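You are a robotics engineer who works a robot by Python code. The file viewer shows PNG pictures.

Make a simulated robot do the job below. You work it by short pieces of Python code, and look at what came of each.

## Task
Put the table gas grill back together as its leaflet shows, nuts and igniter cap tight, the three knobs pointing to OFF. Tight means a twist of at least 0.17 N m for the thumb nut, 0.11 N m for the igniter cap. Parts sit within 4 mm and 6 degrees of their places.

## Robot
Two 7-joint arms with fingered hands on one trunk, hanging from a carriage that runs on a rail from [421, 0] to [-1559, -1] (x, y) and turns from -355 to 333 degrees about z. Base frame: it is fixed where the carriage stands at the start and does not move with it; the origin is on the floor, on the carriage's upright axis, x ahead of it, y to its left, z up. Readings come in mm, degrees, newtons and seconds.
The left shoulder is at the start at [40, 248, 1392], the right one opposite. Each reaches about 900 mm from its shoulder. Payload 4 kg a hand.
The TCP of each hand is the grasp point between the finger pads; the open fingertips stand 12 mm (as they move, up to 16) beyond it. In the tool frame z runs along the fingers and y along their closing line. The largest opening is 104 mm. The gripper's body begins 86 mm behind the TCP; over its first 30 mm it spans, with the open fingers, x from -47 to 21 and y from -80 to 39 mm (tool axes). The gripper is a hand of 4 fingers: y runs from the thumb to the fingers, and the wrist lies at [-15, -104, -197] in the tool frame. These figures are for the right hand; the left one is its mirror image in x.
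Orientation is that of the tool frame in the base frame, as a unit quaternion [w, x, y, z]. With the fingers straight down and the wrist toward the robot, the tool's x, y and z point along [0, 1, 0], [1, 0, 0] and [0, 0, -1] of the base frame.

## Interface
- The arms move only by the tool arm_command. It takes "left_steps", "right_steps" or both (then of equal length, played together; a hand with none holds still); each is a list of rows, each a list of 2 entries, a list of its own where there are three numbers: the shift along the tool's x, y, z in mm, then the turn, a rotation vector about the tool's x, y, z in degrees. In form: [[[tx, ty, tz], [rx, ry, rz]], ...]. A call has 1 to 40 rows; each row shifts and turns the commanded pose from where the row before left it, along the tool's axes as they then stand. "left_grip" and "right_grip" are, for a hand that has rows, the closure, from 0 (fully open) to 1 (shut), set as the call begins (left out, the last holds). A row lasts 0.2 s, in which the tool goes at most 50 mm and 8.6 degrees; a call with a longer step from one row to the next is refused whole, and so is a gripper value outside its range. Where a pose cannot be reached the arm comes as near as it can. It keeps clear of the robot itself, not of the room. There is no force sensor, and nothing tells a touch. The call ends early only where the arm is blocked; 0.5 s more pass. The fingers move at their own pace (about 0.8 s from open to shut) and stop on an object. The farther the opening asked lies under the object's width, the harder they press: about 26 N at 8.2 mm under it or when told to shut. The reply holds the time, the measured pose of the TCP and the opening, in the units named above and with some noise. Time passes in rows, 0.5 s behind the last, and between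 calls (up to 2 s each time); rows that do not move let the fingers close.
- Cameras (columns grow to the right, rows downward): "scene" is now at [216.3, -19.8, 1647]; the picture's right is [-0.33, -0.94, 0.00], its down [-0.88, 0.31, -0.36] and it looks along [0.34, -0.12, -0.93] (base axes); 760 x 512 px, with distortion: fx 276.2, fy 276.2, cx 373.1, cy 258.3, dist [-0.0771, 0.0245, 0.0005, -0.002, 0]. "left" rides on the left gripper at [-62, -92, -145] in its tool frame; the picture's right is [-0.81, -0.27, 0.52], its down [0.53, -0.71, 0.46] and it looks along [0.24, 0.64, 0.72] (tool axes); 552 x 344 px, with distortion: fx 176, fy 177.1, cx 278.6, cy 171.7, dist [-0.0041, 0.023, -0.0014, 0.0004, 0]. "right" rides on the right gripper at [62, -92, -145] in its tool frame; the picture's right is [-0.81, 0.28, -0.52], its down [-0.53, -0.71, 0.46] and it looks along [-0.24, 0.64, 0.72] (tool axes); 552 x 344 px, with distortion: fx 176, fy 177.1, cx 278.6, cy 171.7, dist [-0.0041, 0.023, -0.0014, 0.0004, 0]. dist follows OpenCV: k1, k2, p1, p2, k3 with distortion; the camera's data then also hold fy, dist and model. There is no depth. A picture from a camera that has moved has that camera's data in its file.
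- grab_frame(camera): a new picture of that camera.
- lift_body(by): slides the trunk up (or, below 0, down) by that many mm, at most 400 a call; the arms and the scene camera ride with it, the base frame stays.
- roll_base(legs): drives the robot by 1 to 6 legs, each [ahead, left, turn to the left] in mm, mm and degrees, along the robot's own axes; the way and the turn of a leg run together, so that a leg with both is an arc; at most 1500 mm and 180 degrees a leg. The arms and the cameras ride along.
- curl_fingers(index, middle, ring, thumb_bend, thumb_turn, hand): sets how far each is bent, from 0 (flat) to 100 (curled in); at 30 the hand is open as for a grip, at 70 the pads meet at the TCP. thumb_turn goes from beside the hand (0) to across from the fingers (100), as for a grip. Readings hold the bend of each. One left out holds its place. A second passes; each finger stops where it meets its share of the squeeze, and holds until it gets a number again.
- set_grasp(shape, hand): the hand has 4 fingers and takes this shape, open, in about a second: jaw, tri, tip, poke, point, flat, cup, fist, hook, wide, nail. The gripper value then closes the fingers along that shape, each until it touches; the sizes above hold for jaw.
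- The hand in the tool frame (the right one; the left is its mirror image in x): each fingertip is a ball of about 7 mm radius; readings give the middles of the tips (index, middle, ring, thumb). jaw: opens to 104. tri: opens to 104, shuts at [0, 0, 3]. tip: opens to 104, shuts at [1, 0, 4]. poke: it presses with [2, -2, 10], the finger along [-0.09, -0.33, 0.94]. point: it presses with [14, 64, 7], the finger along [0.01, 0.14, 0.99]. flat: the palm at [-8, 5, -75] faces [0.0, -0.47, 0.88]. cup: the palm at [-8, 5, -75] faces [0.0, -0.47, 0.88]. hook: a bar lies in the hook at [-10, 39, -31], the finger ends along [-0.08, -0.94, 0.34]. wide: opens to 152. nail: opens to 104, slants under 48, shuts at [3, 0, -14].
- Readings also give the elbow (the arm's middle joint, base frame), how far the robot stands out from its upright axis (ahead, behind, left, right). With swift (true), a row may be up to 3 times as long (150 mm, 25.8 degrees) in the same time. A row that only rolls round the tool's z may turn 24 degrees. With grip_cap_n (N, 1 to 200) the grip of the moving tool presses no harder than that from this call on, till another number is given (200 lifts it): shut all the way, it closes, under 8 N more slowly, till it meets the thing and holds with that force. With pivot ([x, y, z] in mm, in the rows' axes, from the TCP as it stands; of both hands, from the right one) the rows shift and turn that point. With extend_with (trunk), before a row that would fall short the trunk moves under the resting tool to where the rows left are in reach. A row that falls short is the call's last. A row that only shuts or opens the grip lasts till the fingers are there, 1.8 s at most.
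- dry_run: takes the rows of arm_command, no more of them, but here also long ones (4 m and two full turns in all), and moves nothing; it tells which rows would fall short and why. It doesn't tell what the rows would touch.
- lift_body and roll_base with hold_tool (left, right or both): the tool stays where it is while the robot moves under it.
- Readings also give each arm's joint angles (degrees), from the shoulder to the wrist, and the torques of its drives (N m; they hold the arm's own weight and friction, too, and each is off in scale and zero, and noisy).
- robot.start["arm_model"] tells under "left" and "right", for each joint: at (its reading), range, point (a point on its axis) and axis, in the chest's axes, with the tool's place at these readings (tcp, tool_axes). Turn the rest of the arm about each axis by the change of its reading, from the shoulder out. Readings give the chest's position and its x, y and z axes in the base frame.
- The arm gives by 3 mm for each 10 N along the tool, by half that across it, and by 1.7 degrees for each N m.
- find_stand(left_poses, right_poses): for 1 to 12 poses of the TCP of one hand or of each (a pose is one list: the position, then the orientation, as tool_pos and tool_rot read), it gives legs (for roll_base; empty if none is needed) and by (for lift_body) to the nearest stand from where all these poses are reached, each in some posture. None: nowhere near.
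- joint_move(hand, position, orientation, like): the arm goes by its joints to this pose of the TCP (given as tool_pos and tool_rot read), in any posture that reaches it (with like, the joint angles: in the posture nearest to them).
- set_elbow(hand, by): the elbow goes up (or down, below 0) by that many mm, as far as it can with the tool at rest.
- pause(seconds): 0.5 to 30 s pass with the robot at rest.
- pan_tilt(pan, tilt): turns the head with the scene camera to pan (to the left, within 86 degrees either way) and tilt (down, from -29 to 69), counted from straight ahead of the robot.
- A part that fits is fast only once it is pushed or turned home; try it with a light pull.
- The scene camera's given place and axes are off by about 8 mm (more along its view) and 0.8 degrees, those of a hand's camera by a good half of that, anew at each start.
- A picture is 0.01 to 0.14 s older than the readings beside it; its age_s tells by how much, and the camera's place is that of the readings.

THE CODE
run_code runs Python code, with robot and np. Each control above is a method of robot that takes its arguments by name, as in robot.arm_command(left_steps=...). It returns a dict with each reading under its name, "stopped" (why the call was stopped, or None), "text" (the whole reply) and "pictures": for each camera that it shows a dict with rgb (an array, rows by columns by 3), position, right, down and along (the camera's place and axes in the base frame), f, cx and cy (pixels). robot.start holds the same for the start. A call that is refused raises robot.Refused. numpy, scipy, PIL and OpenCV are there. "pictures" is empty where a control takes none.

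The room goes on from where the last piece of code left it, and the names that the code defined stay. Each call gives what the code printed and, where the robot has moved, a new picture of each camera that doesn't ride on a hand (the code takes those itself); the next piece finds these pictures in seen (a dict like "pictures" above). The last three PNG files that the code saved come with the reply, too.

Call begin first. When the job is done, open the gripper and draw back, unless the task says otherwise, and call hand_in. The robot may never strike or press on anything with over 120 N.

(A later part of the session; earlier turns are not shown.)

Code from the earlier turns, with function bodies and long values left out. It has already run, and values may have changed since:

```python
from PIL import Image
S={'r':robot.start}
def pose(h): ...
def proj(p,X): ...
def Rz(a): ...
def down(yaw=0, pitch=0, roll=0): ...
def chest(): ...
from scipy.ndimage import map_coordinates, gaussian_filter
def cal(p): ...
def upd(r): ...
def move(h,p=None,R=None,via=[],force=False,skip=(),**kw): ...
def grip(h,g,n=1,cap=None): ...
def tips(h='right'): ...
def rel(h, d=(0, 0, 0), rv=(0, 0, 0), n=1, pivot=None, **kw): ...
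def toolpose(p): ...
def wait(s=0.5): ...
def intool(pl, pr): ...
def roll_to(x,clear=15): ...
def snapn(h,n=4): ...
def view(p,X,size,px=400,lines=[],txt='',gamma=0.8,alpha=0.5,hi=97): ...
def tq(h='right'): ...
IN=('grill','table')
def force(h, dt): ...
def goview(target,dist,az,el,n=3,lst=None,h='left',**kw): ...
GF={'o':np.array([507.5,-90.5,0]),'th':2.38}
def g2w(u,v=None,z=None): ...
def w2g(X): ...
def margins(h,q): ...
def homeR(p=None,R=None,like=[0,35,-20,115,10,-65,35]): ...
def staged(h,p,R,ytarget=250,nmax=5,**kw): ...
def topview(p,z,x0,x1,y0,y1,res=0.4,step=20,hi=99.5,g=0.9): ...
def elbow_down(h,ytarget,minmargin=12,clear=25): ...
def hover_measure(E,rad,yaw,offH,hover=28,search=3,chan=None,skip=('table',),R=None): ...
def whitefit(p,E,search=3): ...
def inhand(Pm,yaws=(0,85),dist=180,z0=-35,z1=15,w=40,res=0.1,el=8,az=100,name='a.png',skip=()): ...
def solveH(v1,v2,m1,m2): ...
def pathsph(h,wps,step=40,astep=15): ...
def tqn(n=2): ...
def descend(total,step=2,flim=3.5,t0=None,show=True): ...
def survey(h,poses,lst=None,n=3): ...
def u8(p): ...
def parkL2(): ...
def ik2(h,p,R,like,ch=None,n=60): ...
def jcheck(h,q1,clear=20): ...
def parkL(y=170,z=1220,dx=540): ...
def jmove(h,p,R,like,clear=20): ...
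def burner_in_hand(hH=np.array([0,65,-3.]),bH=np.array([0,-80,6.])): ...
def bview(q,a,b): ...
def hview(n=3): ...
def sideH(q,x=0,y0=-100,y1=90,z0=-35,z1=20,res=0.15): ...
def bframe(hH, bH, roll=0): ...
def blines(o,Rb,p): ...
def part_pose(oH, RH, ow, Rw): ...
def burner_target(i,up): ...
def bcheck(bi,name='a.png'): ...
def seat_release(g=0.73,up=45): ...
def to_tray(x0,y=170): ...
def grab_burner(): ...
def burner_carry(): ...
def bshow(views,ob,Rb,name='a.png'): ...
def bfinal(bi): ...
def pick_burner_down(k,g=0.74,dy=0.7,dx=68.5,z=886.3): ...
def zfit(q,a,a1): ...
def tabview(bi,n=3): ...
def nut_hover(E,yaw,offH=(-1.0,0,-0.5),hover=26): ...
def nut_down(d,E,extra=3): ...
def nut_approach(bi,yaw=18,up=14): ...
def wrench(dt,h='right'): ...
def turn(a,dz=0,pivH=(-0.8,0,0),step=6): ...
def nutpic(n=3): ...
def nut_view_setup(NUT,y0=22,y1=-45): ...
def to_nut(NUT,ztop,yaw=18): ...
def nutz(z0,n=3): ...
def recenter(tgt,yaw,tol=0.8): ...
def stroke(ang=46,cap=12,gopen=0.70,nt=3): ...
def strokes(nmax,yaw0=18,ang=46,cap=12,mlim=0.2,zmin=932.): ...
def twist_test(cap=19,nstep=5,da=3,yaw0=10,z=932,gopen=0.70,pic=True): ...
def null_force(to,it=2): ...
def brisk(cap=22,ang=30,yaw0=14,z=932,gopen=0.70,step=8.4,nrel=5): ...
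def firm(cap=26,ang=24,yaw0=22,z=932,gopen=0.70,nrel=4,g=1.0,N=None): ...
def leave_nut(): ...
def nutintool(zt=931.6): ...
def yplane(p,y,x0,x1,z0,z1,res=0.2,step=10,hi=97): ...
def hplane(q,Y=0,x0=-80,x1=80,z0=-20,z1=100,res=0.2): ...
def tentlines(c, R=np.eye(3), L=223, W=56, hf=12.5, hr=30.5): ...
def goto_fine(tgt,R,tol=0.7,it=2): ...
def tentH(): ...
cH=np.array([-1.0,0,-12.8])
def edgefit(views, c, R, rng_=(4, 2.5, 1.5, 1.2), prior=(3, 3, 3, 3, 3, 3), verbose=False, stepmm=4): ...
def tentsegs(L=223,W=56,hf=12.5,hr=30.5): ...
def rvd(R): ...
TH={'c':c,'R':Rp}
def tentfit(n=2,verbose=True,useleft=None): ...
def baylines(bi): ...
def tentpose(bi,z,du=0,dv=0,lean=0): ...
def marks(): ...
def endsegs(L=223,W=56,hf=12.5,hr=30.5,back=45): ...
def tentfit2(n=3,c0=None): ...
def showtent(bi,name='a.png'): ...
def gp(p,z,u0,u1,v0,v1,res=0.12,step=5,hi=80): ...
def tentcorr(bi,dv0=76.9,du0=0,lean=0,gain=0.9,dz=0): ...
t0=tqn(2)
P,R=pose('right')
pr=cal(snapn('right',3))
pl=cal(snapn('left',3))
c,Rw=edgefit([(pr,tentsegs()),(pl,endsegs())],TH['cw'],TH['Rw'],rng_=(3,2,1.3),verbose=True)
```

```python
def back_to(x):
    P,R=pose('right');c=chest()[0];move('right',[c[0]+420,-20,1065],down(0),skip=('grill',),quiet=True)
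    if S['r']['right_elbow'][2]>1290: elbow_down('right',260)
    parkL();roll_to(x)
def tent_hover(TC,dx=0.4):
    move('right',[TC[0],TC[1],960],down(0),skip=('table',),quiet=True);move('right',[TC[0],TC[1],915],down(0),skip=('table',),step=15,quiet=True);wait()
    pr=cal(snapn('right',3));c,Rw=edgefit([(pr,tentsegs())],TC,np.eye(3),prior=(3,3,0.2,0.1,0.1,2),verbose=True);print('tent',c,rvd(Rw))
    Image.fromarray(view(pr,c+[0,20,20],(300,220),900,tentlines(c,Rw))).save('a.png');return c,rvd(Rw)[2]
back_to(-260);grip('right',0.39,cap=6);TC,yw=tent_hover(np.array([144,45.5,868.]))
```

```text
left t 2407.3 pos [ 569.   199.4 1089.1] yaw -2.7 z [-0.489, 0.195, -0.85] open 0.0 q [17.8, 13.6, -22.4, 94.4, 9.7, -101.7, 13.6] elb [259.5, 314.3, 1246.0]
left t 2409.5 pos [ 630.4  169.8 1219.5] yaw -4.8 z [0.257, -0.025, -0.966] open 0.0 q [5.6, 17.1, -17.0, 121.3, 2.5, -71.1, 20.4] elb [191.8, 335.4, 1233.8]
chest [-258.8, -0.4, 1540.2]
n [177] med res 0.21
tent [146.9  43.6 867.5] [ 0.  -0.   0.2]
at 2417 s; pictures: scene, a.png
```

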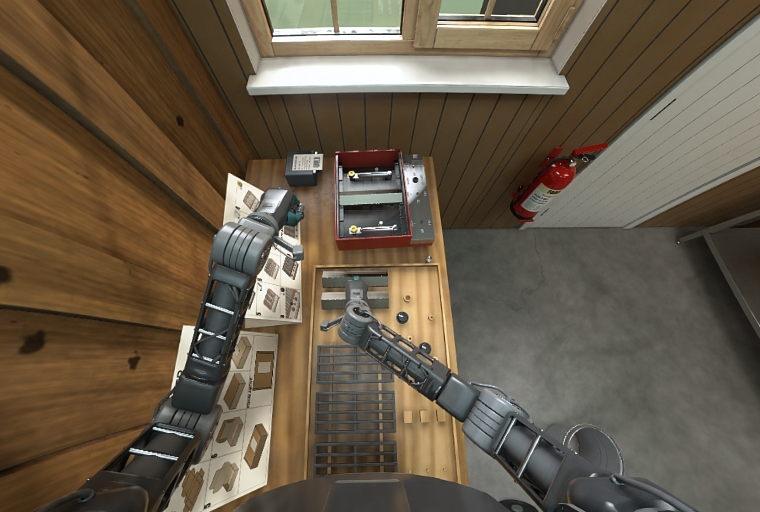

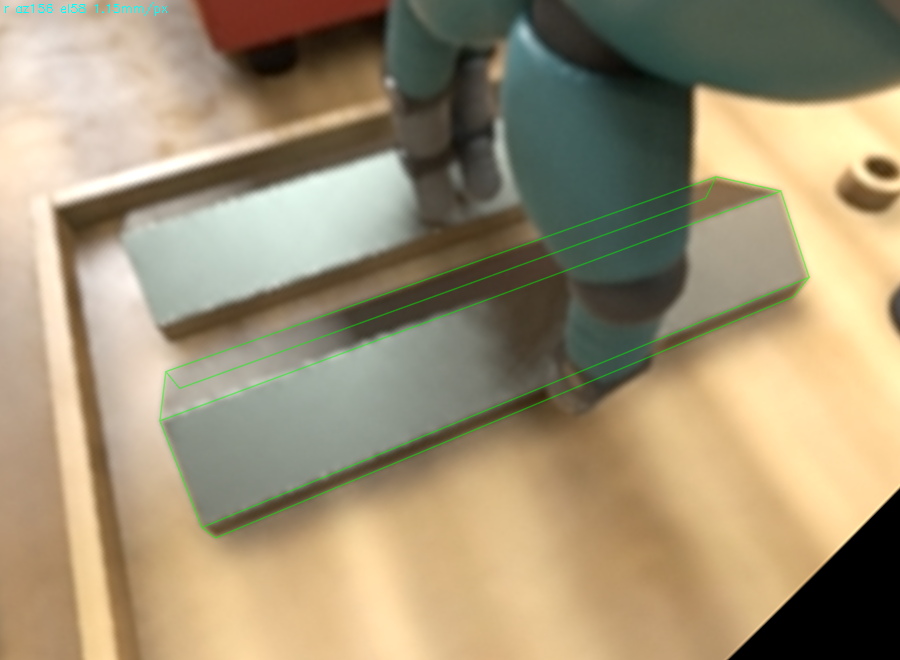

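```python
pr=cal(snapn('right',4));s1=[([-28,30,0],[-28,108,0]),([-28,30,12.5],[-28,108,12.5]),([0,30,30.5],[0,108,30.5]),([-27,111.5,13],[-1,111.5,30])]
c1,R1=edgefit([(pr,s1)],np.array([223.,44.5,867.5]),np.eye(3),prior=(3,3,0.1,0.1,0.1,0.3),verbose=True);print(c1,rvd(R1),'gap',c1[0]-TC[0]-56)
Image.fromarray(view(pr,c1+[0,60,15],(160,110),800,tentlines(c1,R1))).save('a.png')
```

```text
n [71] med res 0.22
[222.1  43.9 867.5] [ 0.  -0.   0.1] gap 19.271293577593298
at 2417 s; pictures: a.png
```

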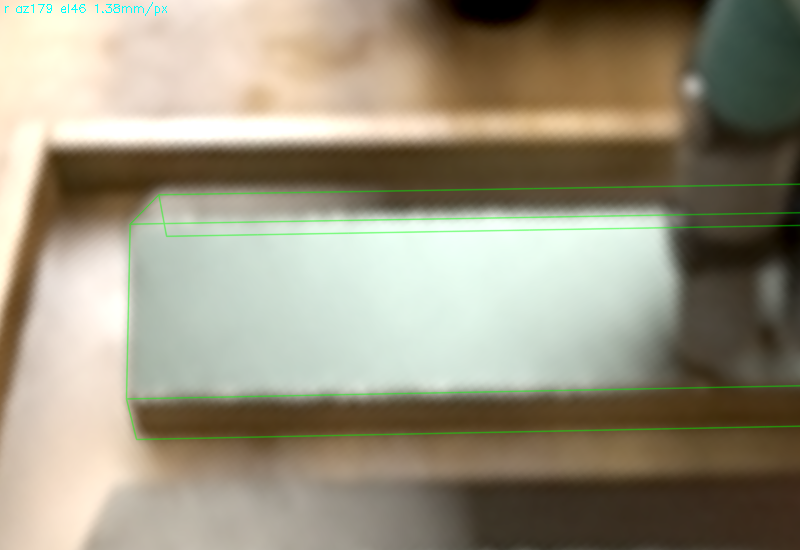

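```python
G=np.array([TC[0]-0.8,TC[1]-0.3,893]);move('right',G,down(0),skip=('table',),step=10,quiet=True);print(goto_fine(G,down(0)))
rel('right',[0,0,-1]);t0=tqn(2);dn,F=descend(6.5,2.2,3,t0)
rel('right',[-8,0,-1],n=3);rel('right',[-9,0,-2],n=3);print(force('right',tq()-t0));wait()
pr=cal(snapn('right',3));P,Rm=toolpose(pr);c,Rw=edgefit([(pr,tentsegs())],np.array([P[0]+2,TC[1],867.5]),np.eye(3),prior=(3,3,0.2,0.1,0.1,2),verbose=True);print('tent',c,rvd(Rw),'tcp',P)
Image.fromarray(view(pr,c+[0,20,20],(300,220),900,tentlines(c,Rw))).save('a.png')
```

```text
[-0.2  0.1 -0. ]
2:z889.2 F[-0.5 -0.3  0. ] | 4:z888.7 F[-0.4 -0.4  0.4] | 6:z885.8 F[-0.7 -0.5  0.4]
[ 0.9 -0.   0.8]
n [175] med res 0.18
tent [134.1  45.2 868.7] [ 0.  -0.  -0.4] tcp [129.3  43.9 883.8]
at 2423 s; pictures: scene, a.png
```

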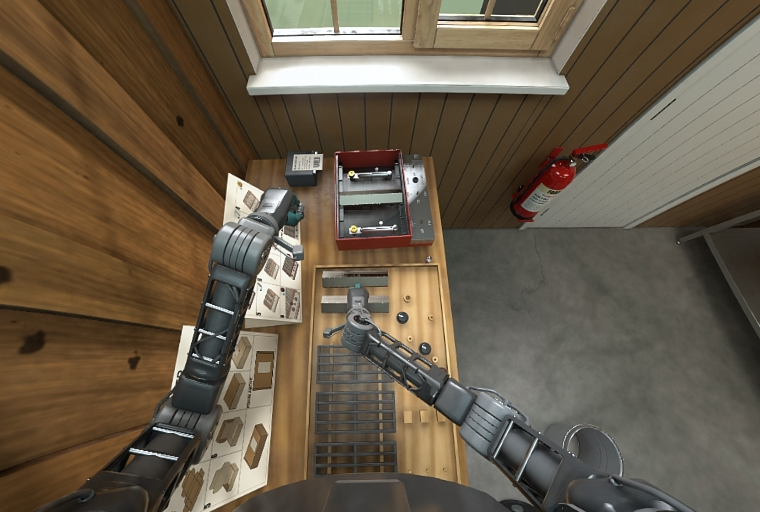

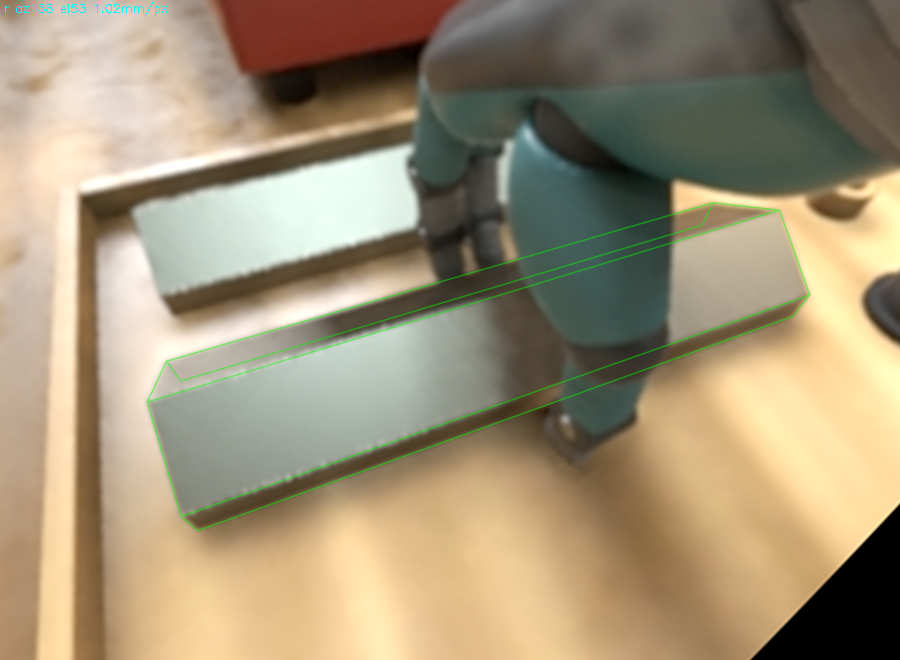

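```python
def tent_grab(c,yw):
    G=np.array([c[0]+1.2,c[1]-0.4,884]);R=down(yw);move('right',G,R,skip=('table',),quiet=True);goto_fine(G,R)
    rel('right',[0,0,-0.5]);t0=tqn(2);dn,F=descend(6,1.2,2.8,t0)
    grip('right',1,cap=5);grip('right',1,cap=11);tips();assert 47<S['r']['right_opening']<56
    rel('right',[0,0,7],n=2);tentfit();rel('right',[0,0,40],n=4);tentfit()
tent_grab(c,-0.3)
q=intool(TH['pr'],TH['pr']);Image.fromarray(view(q,cH+[0,25,15],(290,220),800,tentlines(TH['c'],TH['R']))).save('a.png')
```

```text
1:z883.5 F[-1.2 -0.   1.5] | 2:z880.2 F[-0.2  0.1 -0.5] | 4:z880.9 F[-0.9 -0.3  0.8] | 5:z880.5 F[0.8 0.1 0.8] | 6:z880.5 F[ 0.1 -0.7  3.8]
tri open 50.3 bend [52.0, 52.0, 97.0, 51.0, 100.0] tips [[9.1, 29.9, 3.3], [-8.9, 29.6, 2.1], [-25.1, -6.9, -57.9], [0.3, -36.4, 3.5]]
tent in H [ -3.2  -0.7 -11.4] [-0.4  0.2  0.4] | grill frame [-368.8  149.5  874. ] [-0.4  0.2 -2.5]
tent in H [ -3.3  -0.6 -11. ] [-0.4  0.1  0.4] | grill frame [-368.3  149.6  913.3] [-0.3  0.2 -2.5]
at 2434 s; pictures: scene, a.png
```

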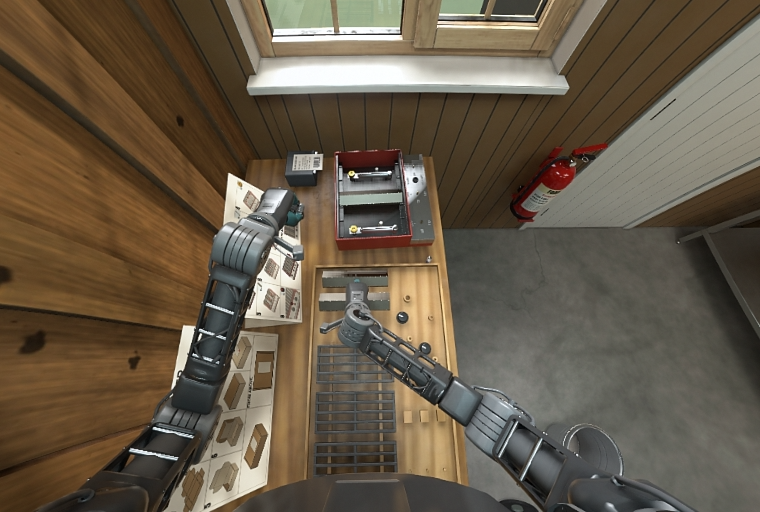

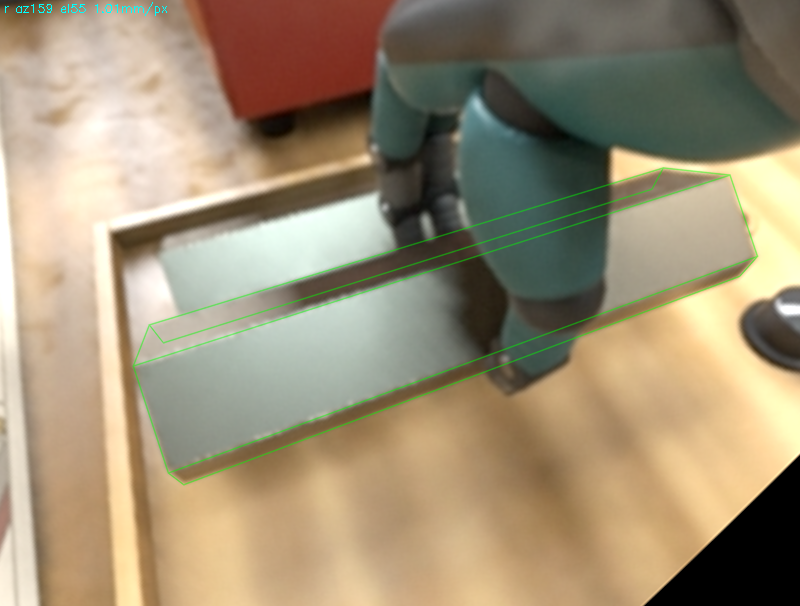

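```python
def tent_approach(bi,bx,lean=0,views=((25,200),(45,205),(65,215),(150,220))):
    TH['c0']=TH['c'].copy();TH['R0']=TH['R'].copy()
    P,R=pose('right');move('right',[P[0]+10,-12,1050],down(2.4),via=[(np.array([P[0],P[1]-15,990]),R)],skip=('table',),step=25,quiet=True)
    if bx>110:
        roll_to(110);P,Ra=pose('left');move('left',[590,170,1200],Ra,quiet=True)
    roll_to(bx);tentfit();pT,RT=tentpose(bi,990,dv=-1,lean=lean);move('right',pT+[0,0,10],RT,skip=('grill',),step=20,quiet=True)
    so=pathsph('right',[tentpose(bi,930,lean=lean)]);so=np.vstack([so]+[np.r_[g2w(116.4*bi,v,z),32][None] for v in(100,130,160) for z in(960,1010)])
    for az,dist in views:
        p=goview(g2w(116.4*bi,180,985),dist,az,66,so=so,daz=20,delv=8,tries=3000,pix=((385,430),(140,200)))
        if p is not None: break
    print('cam',w2g(p['position']))
    pT,RT=tentpose(bi,973,dv=-1,lean=lean);move('right',pT,RT,skip=IN,step=10,quiet=True);goto_fine(pT,RT)
    tentfit2(c0=TH['c']+[1,0,-1]);ledgeview(bi)
def ledgeview(bi):
    pl=TH['pl'];u=round(116.4*bi/5)*5;Image.fromarray(np.vstack([gp(pl,966,u-70,u+70,170,210),gp(pl,float(w2g(TH['cw'])[2]+12.5),u-70,u+70,170,210)])).save('b.png');showtent(bi)
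tent_approach(-1,-30)
```

```text
chest [-30.0, 0.8, 1540.2]
tent in H [ -4.1  -1.2 -10.4] [ 0.1  1.4 -0.2] | grill frame [-131.3   82.4 1040. ] [ 0.1  1.2 -0.1]
cam [ -64.   229.  1172.6]
n [163, 57] med res 0.25
tent in H [ -3.6   0.7 -10.6] [-0.8  0.  -0.3] | grill frame [-116.6   79.1  973.1] [-0.9 -1.2  0.2]
at 2446 s; pictures: scene, b.png, a.png
```

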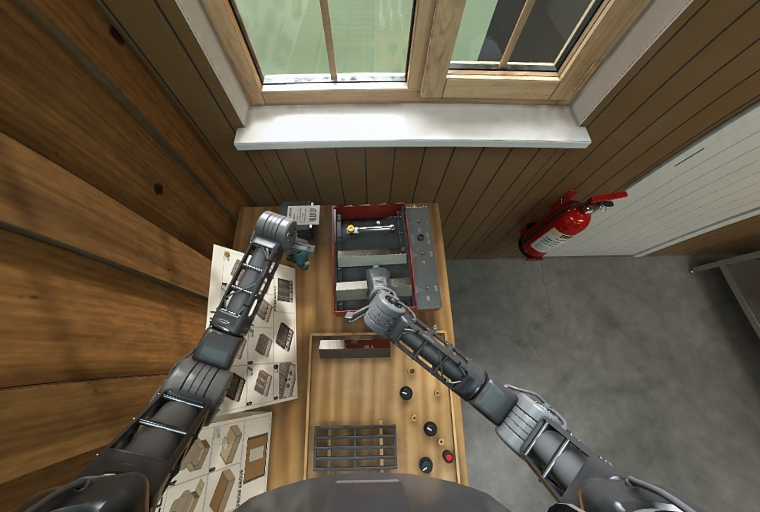

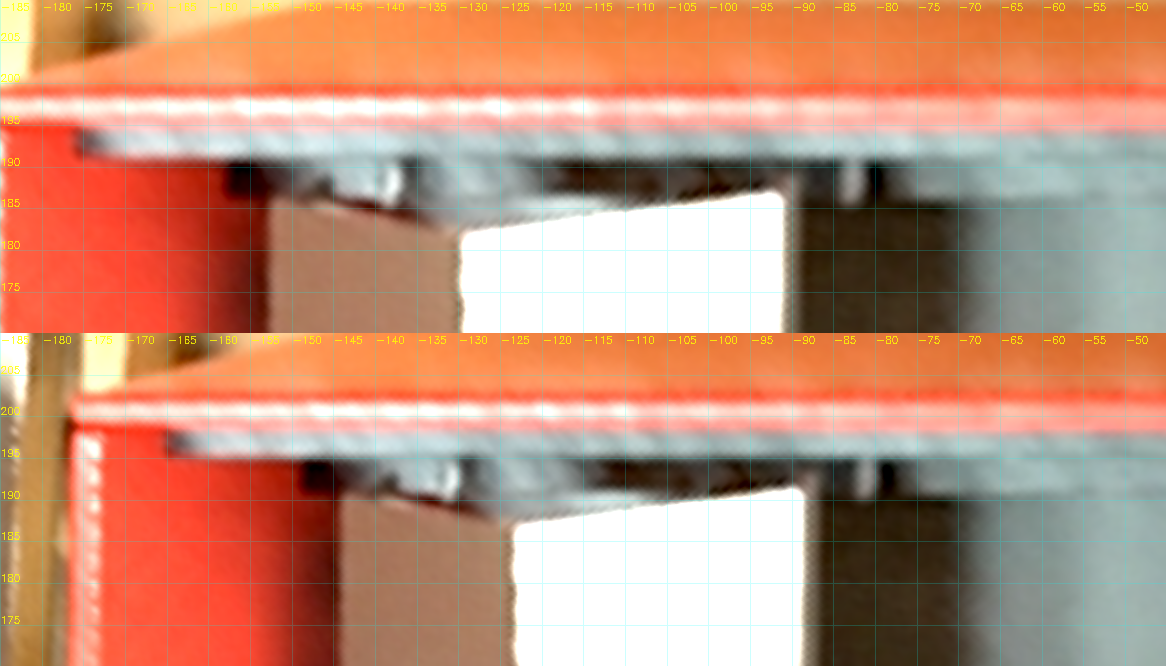

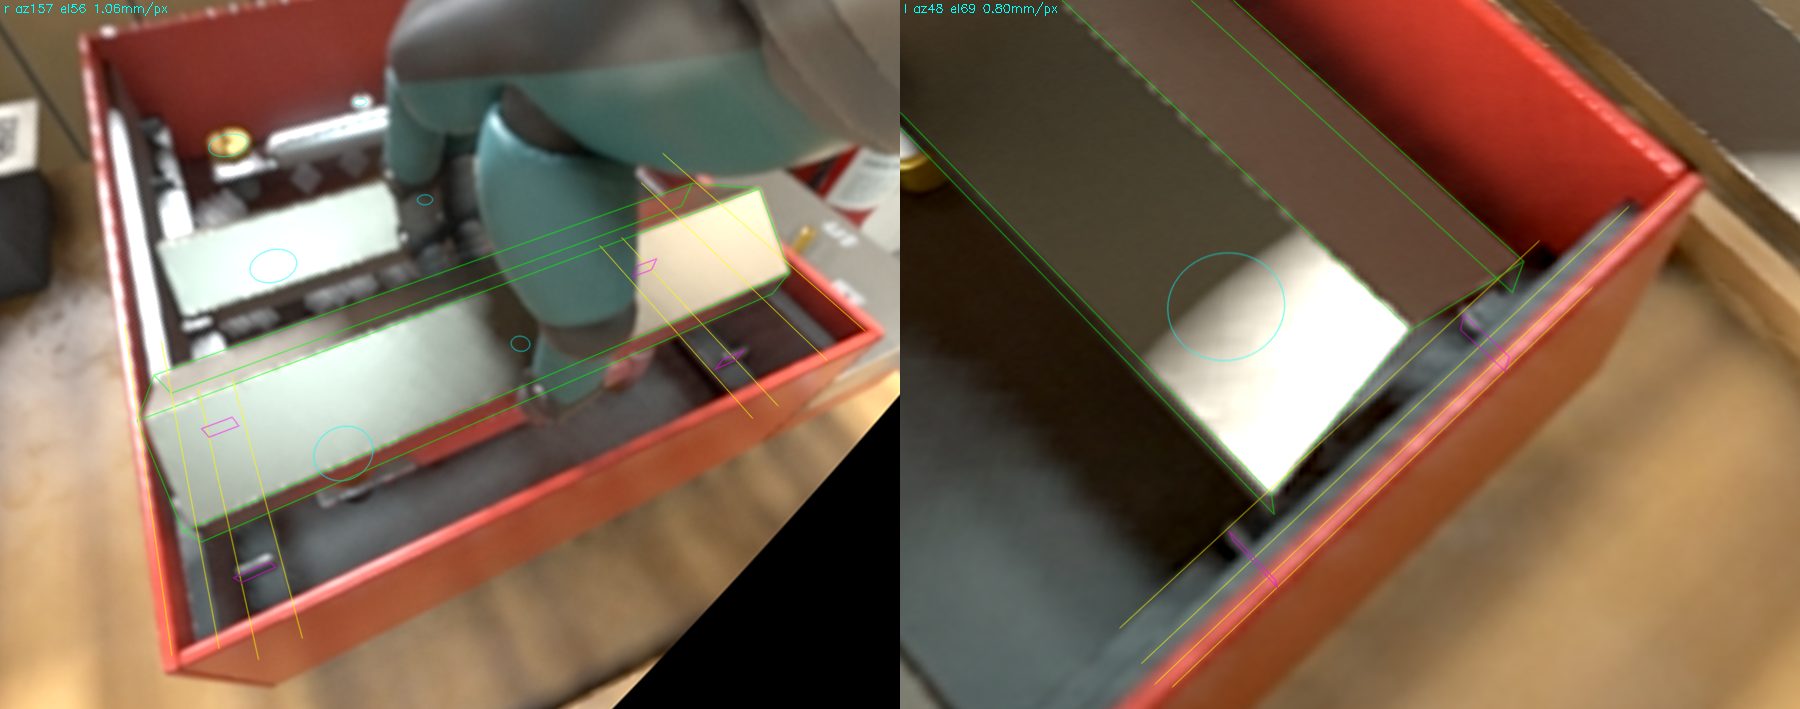

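```python
def tf(): return tentfit2(c0=TH['c'])
tentcorr(-1,dv0=76.7,du0=0.3);tf()
tentcorr(-1,dv0=76.7,du0=0.3,dz=-2);t0=tqn(2);dn,F=descend(12,3,3.5,t0);tf()
assert abs(rvd(TH['R'])[0])<2.5 and dn>11
tentcorr(-1,dv0=76.7,du0=0.3,dz=-3);dn,F=descend(11,4,4,t0);tf();ledgeview(-1)
```

```text
corr [ 0.5 -2.1  0. ] [ 0.8  1.1 -0.2]
n [158, 60] med res 0.23
tent in H [ -3.8  -0.  -10.7] [-0.8 -0.3  1.2] | grill frame [-116.1   76.6  972. ] [ 0.1 -0.6  1.3]
corr [0.  0.1 0. ] [-0.1  0.6 -1.2]
3:z978.4 F[-0.8 -0.4  0.6] | 6:z976.3 F[-0.8 -0.6  0.9] | 9:z972.8 F[-0.4 -0.3  0.4] | 12:z968.7 F[-0.9 -0.8  1. ]
n [163, 54] med res 0.26
tent in H [ -3.5   0.6 -11.3] [0.1 0.1 0.2] | grill frame [-115.8   77.5  958.7] [ 1.   0.2 -0.7]
corr [-0.3 -0.7  0. ] [-0.9 -0.2  0.6]
4:z961.2 F[-0.6 -0.7  0.8] | 8:z957.0 F[ 0.6 -0.   0.1] | 11:z953.5 F[-0.7 -0.6  0.5]
n [165, 52] med res 0.25
tent in H [ -3.7   1.2 -11.1] [0.6 0.2 0. ] | grill frame [-116.4   76.4  942.3] [ 0.5  0.6 -0.4]
at 2454 s; pictures: scene, b.png, a.png
```

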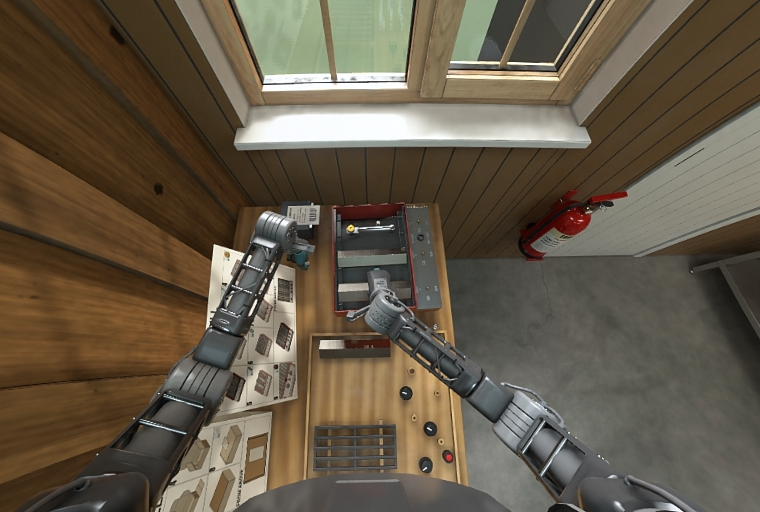

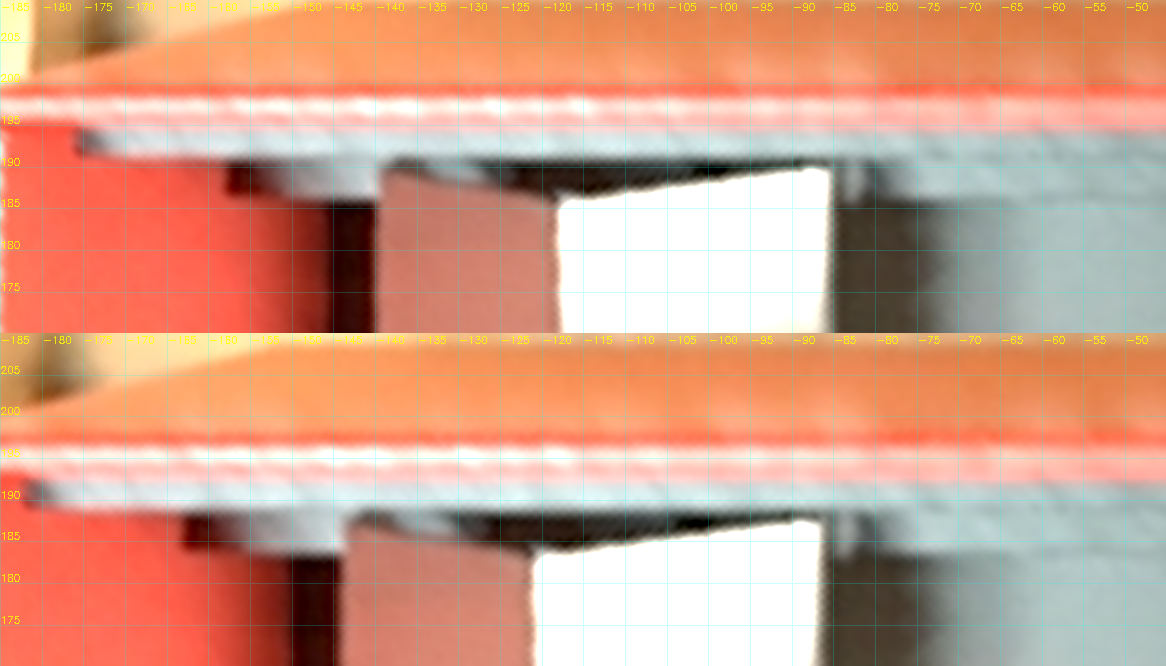

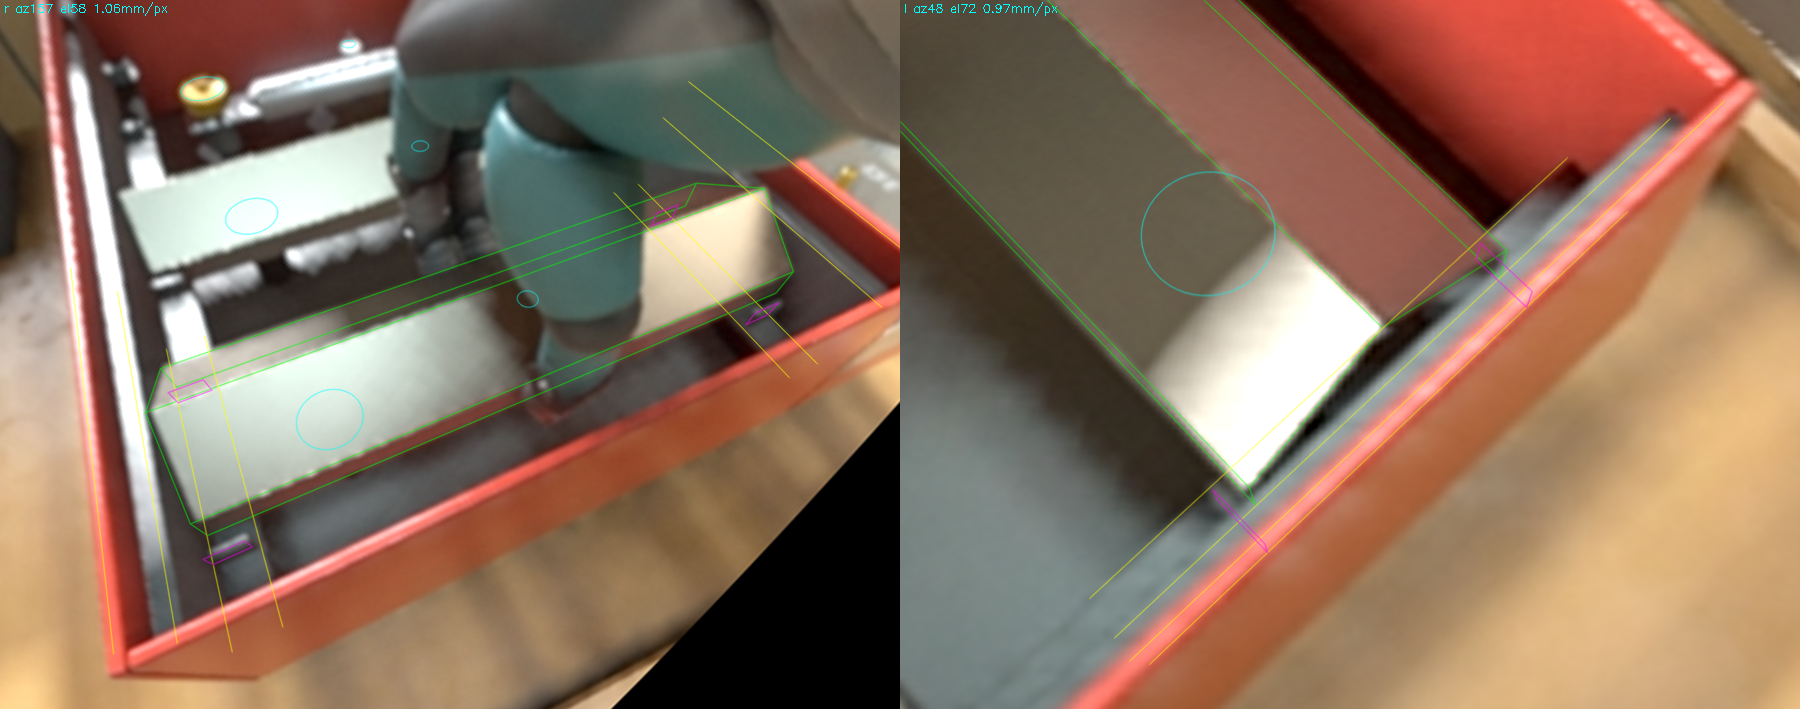

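```python
tentcorr(-1,dv0=77.0,du0=0.0,dz=-2);t0=tqn(2);dn,F=descend(12,2,3.0,t0);tf()
ok=w2g(TH['cw'])[2]<933 and abs(rvd(Rz(-GF['th'])@TH['Rw'])).max()<2;print(ok)
def tent_release(bi):
    grip('right',0.37,n=3);rel('right',[0,0,30],n=3);P,R=pose('right');move('right',P+[0,0,45],R,skip=IN,quiet=True);wait()
    pr=cal(snapn('right',3));pl=cal(snapn('left',3));TH['pr'],TH['pl']=pr,pl
    c,Rw=edgefit([(pr,tentsegs()),(pl,endsegs())],g2w(116.4*bi,77,931),Rz(GF['th']),rng_=(4,3,2,1.3),verbose=True);print(w2g(c),rvd(Rz(-GF['th'])@Rw));TH['cw'],TH['Rw']=c,Rw
if ok: tent_release(-1)
showtent(-1)
```

```text
corr [-0.   0.5  0. ] [-0.4 -0.5  0.3]
2:z950.2 F[-0.4 -0.6  0.2] | 4:z949.2 F[-0.5 -0.6  0.6] | 6:z947.5 F[-0.5 -0.8  0.8] | 8:z944.0 F[-0.4 -0.8  0.6] | 10:z943.9 F[-0.8 -0.9  1.4] | 12:z942.2 F[ 0.  -0.3  1.7]
n [176, 57] med res 0.20
tent in H [ -3.5   0.  -11.2] [0.9 0.4 0.1] | grill frame [-116.3   77.1  931.5] [0.3 0.2 0.2]
True
n [154, 56] med res 0.21
[-115.3   76.4  931.4] [-0.2 -1.6  0.4]
at 2463 s; pictures: scene, a.png
```

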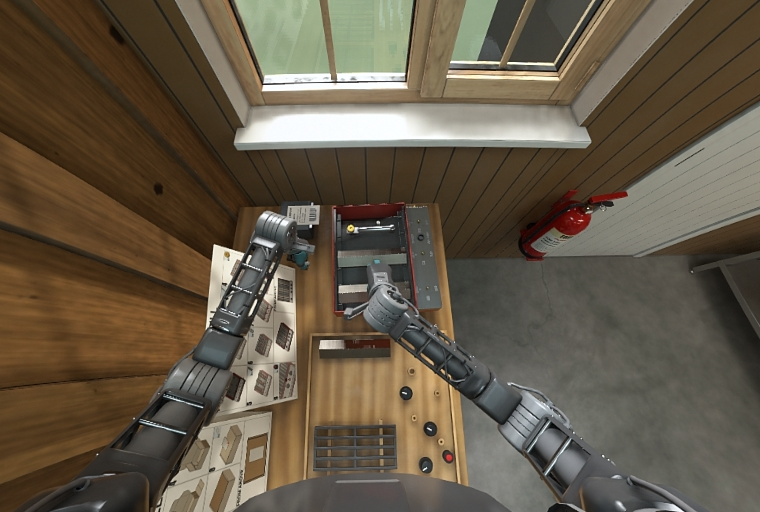

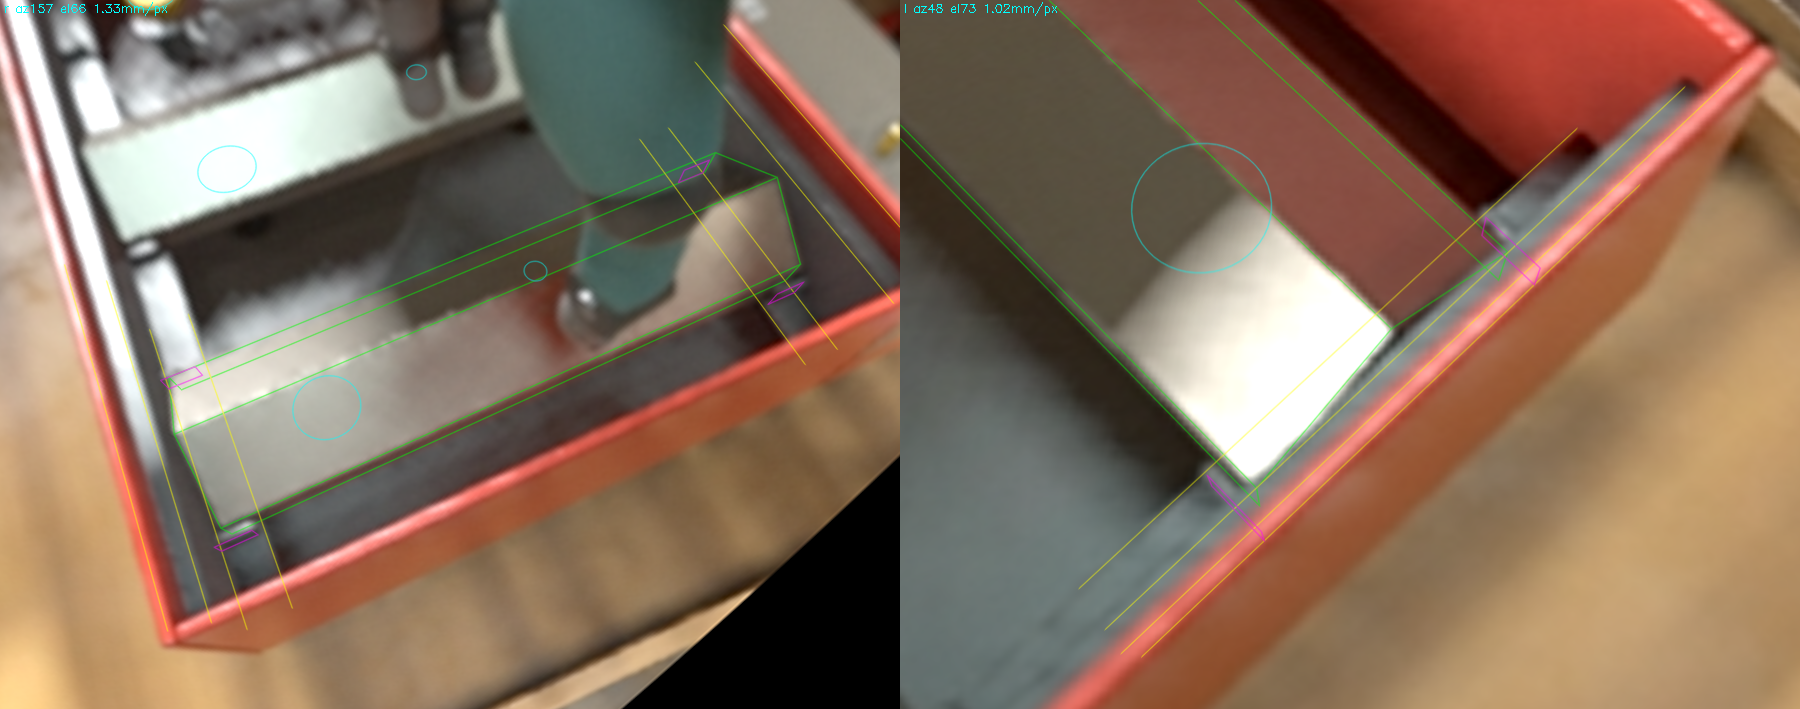

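```python
back_to(-185);grip('right',0.39,cap=6);TC,yw=tent_hover(np.array([222.1,43.9,867.5]))
pr=cal(snapn('right',3));Image.fromarray(topview(pr,886,180,300,40,190,0.25,10)).save('b.png')
```

```text
left t 2464.9 pos [ 443.4  205.8 1090.7] yaw -11.2 z [-0.547, 0.172, -0.819] open 0.0 q [19.4, 16.0, -21.2, 92.1, 18.8, -102.7, 8.2] elb [145.9, 323.1, 1248.7]
left t 2466.5 pos [ 510.9  170.6 1219.6] yaw -4.9 z [0.256, -0.018, -0.966] open 0.0 q [5.4, 16.3, -16.4, 121.4, 2.2, -71.6, 19.4] elb [71.2, 328.8, 1228.3]
chest [-184.9, -0.2, 1539.9]
n [174] med res 0.19
tent [222.4  44.8 867.8] [0.  0.  0.1]
at 2473 s; pictures: scene, a.png, b.png
```

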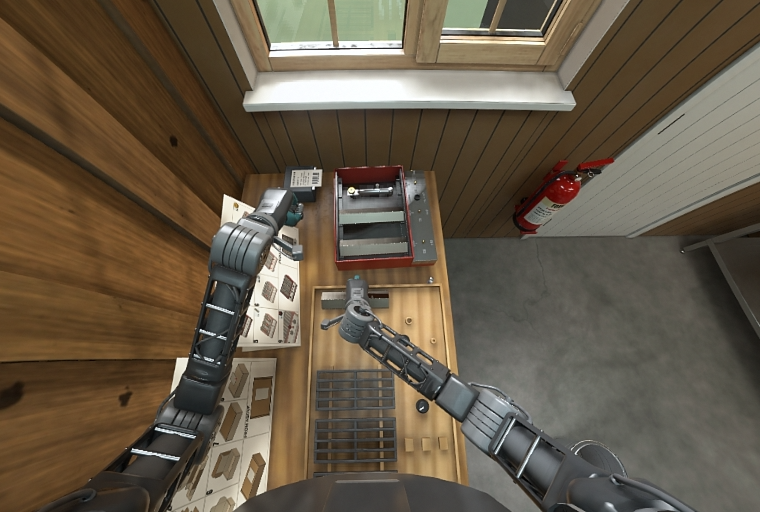

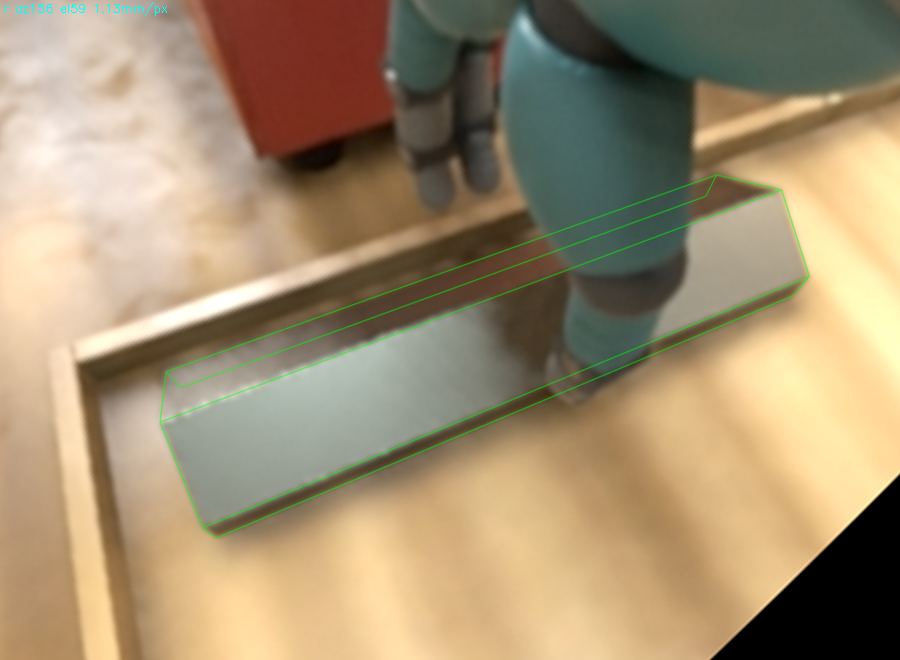

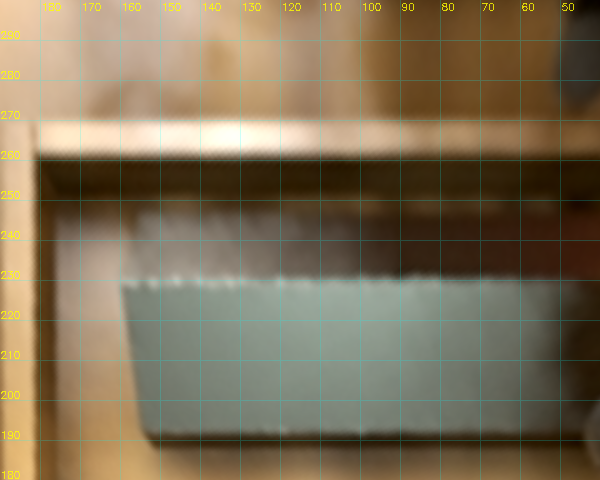

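```python
G=np.array([213.0,TC[1]-0.3,899]);move('right',G,down(0),skip=('table',),step=10,quiet=True);print(goto_fine(G,down(0)))
rel('right',[0,0,-1]);t0=tqn(3);dn,F=descend(8.5,1.2,2.2,t0)
def tentnow(c0):
    wait();pr=cal(snapn('right',3));P,Rm=toolpose(pr);c,Rw=edgefit([(pr,tentsegs())],c0,np.eye(3),rng_=(6,4,2.5,1.5,1.2),prior=(5,3,0.2,0.1,0.1,2),verbose=True);print('tent',c,rvd(Rw),'tcp',P)
    Image.fromarray(view(pr,c+[0,20,20],(300,220),800,tentlines(c,Rw))).save('a.png');return c,rvd(Rw)[2]
rel('right',[-6,0,0],n=2);print(force('right',tq()-t0));c,yw=tentnow(TC+[-4,0,0])
```

```text
[-1.   0.8 -0. ]
1:z896.1 F[ 0.1 -0.2 -1.2] | 2:z895.2 F[ 0.1  0.1 -0.9] | 4:z894.2 F[-0.4 -0.2  0.6] | 5:z891.7 F[ 0.4 -0.1 -0.4] | 6:z891.3 F[ 0.3 -0.3 -0.5] | 7:z891.2 F[ 1.1 -0.1  1. ] | 8:z889.2 F[1.9 0.6 0.8] | 8:z889.3 F[1.7 0.5 1.5]
[ 0.9 -0.2  2.7]
n [133] med res 0.33
tent [220.8  44.9 870.2] [-0.5 -8.8 -0.9] tcp [208.2  44.6 890.3]
at 2483 s; pictures: scene, a.png
```

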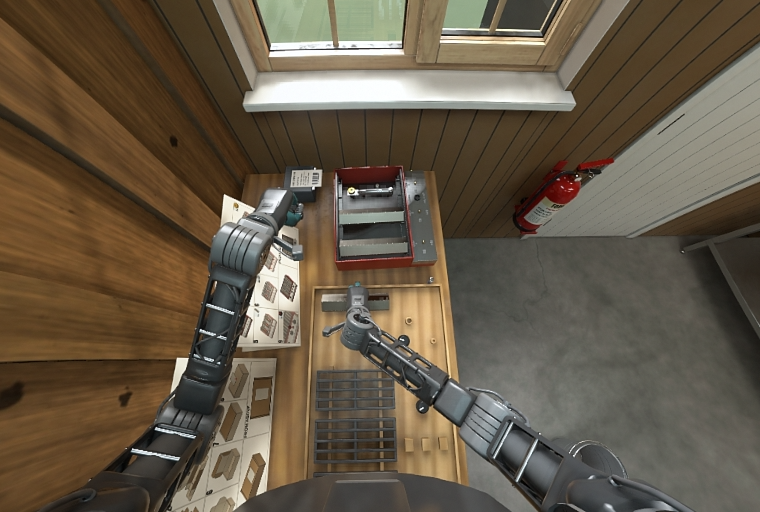

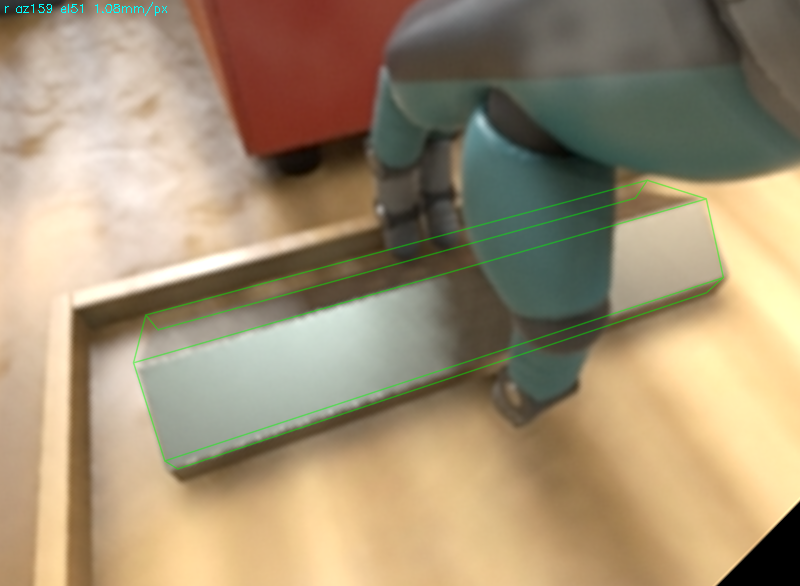

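```python
def coarse(p,segs,c,R,dxs=np.arange(-12,12.1,1),dys=np.arange(-6,6.1,1),yws=np.arange(-3,3.1,0.5),axes=np.eye(3)):
    g=gaussian_filter(np.sqrt(np.clip(p['rgb'].astype(float),0,None))*16,(0.8,0.8,0));gy=np.gradient(g,axis=0);gx=np.gradient(g,axis=1);L=[];D=[]
    for A,B in segs:
        A=np.array(A,float);B=np.array(B,float);ln=np.linalg.norm(B-A);n=max(3,int(ln/(6 if ln>40 else 2)))
        for t in (np.arange(n)+0.5)/n: L.append(A+(B-A)*t);D.append((B-A)/ln)
    L=np.array(L);D=np.array(D);best=(-1,);X=c+L@R.T;tg=proj(p,X+D@R.T*0.5)-proj(p,X);tg/=np.linalg.norm(tg,axis=1,keepdims=True)
    off=np.array([axes[:,0]*dx+axes[:,1]*dy for dx in dxs for dy in dys])
    for yw in yws:
        Rr=Rz(yw)@R;X=(c+L@Rr.T)[None]+off[:,None];uv=proj(p,X.reshape(-1,3)).reshape(len(off),len(L),2);v=0
        for ch in range(3):
            v=v+(map_coordinates(gx[...,ch],[uv[...,1],uv[...,0]],order=1)*-tg[:,1]+map_coordinates(gy[...,ch],[uv[...,1],uv[...,0]],order=1)*tg[:,0])**2
        s=(v**0.25).mean(1);i=s.argmax()
        if s[i]>best[0]: best=(s[i],c+off[i],Rr)
    return best[1],best[2]
def tentnow(c0):
    wait();pr=cal(snapn('right',3));P,Rm=toolpose(pr);c,Rw=coarse(pr,tentsegs(),np.r_[c0[:2],867.7],np.eye(3))
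    c,Rw=edgefit([(pr,tentsegs())],c,Rw,rng_=(1.5,1.2),prior=(2,2,0.1,0.05,0.05,1));print('tent',c,rvd(Rw),'tcp',P)
    Image.fromarray(view(pr,c+[0,20,20],(300,220),800,tentlines(c,Rw))).save('a.png');return c,rvd(Rw)[2]
c,yw=tentnow(TC+[-4,0,0])
```

```text
tent [216.1  44.3 868.8] [0.  0.  0.1] tcp [208.2  44.6 890.9]
at 2483 s; pictures: scene, a.png
```

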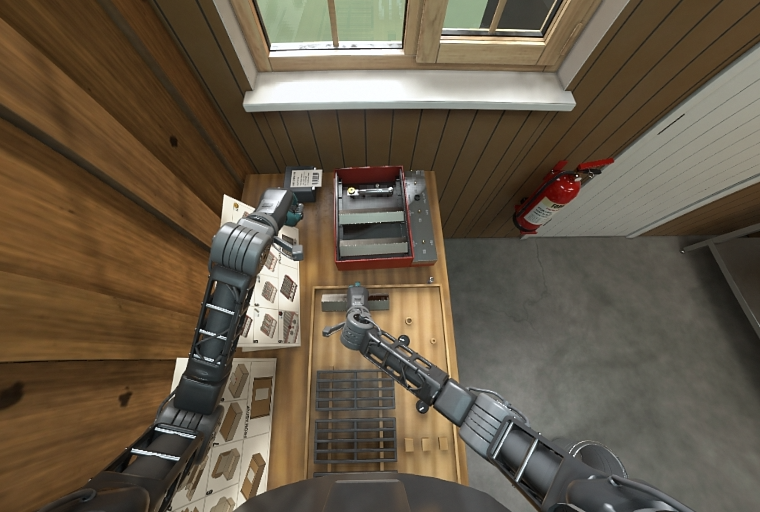

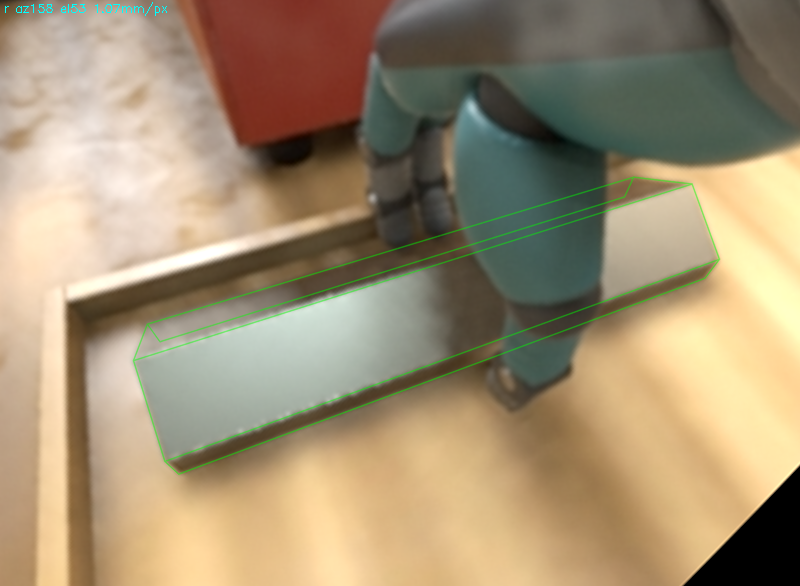

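```python
rel('right',[-10,0,0],n=3);rel('right',[-18,0,-1.5],n=4);c,yw=tentnow(c+[-28,0,0])
rel('right',[3,0,1]);rel('right',[0,0,25],n=3)
upd(robot.curl_fingers(index=36,middle=36,thumb_bend=55,hand='right'));tips();wait();tips()
```

```text
tent [183.2  44.3 867.7] [ 0. -0.  1.] tcp [179.3  44.9 887. ]
fingers open 56.5 bend [42.0, 36.0, 95.0, 50.0, 99.0] tips [[5.2, 43.5, 3.6], [-11.8, 50.8, 3.8], [-25.3, -7.1, -54.8], [1.8, -28.0, 2.9]]
fingers open 58.1 bend [41.0, 36.0, 95.0, 49.0, 99.0] tips [[5.9, 44.8, 4.6], [-11.8, 50.8, 3.8], [-25.3, -7.1, -54.8], [1.8, -28.0, 2.9]]
at 2490 s; pictures: scene, a.png
```

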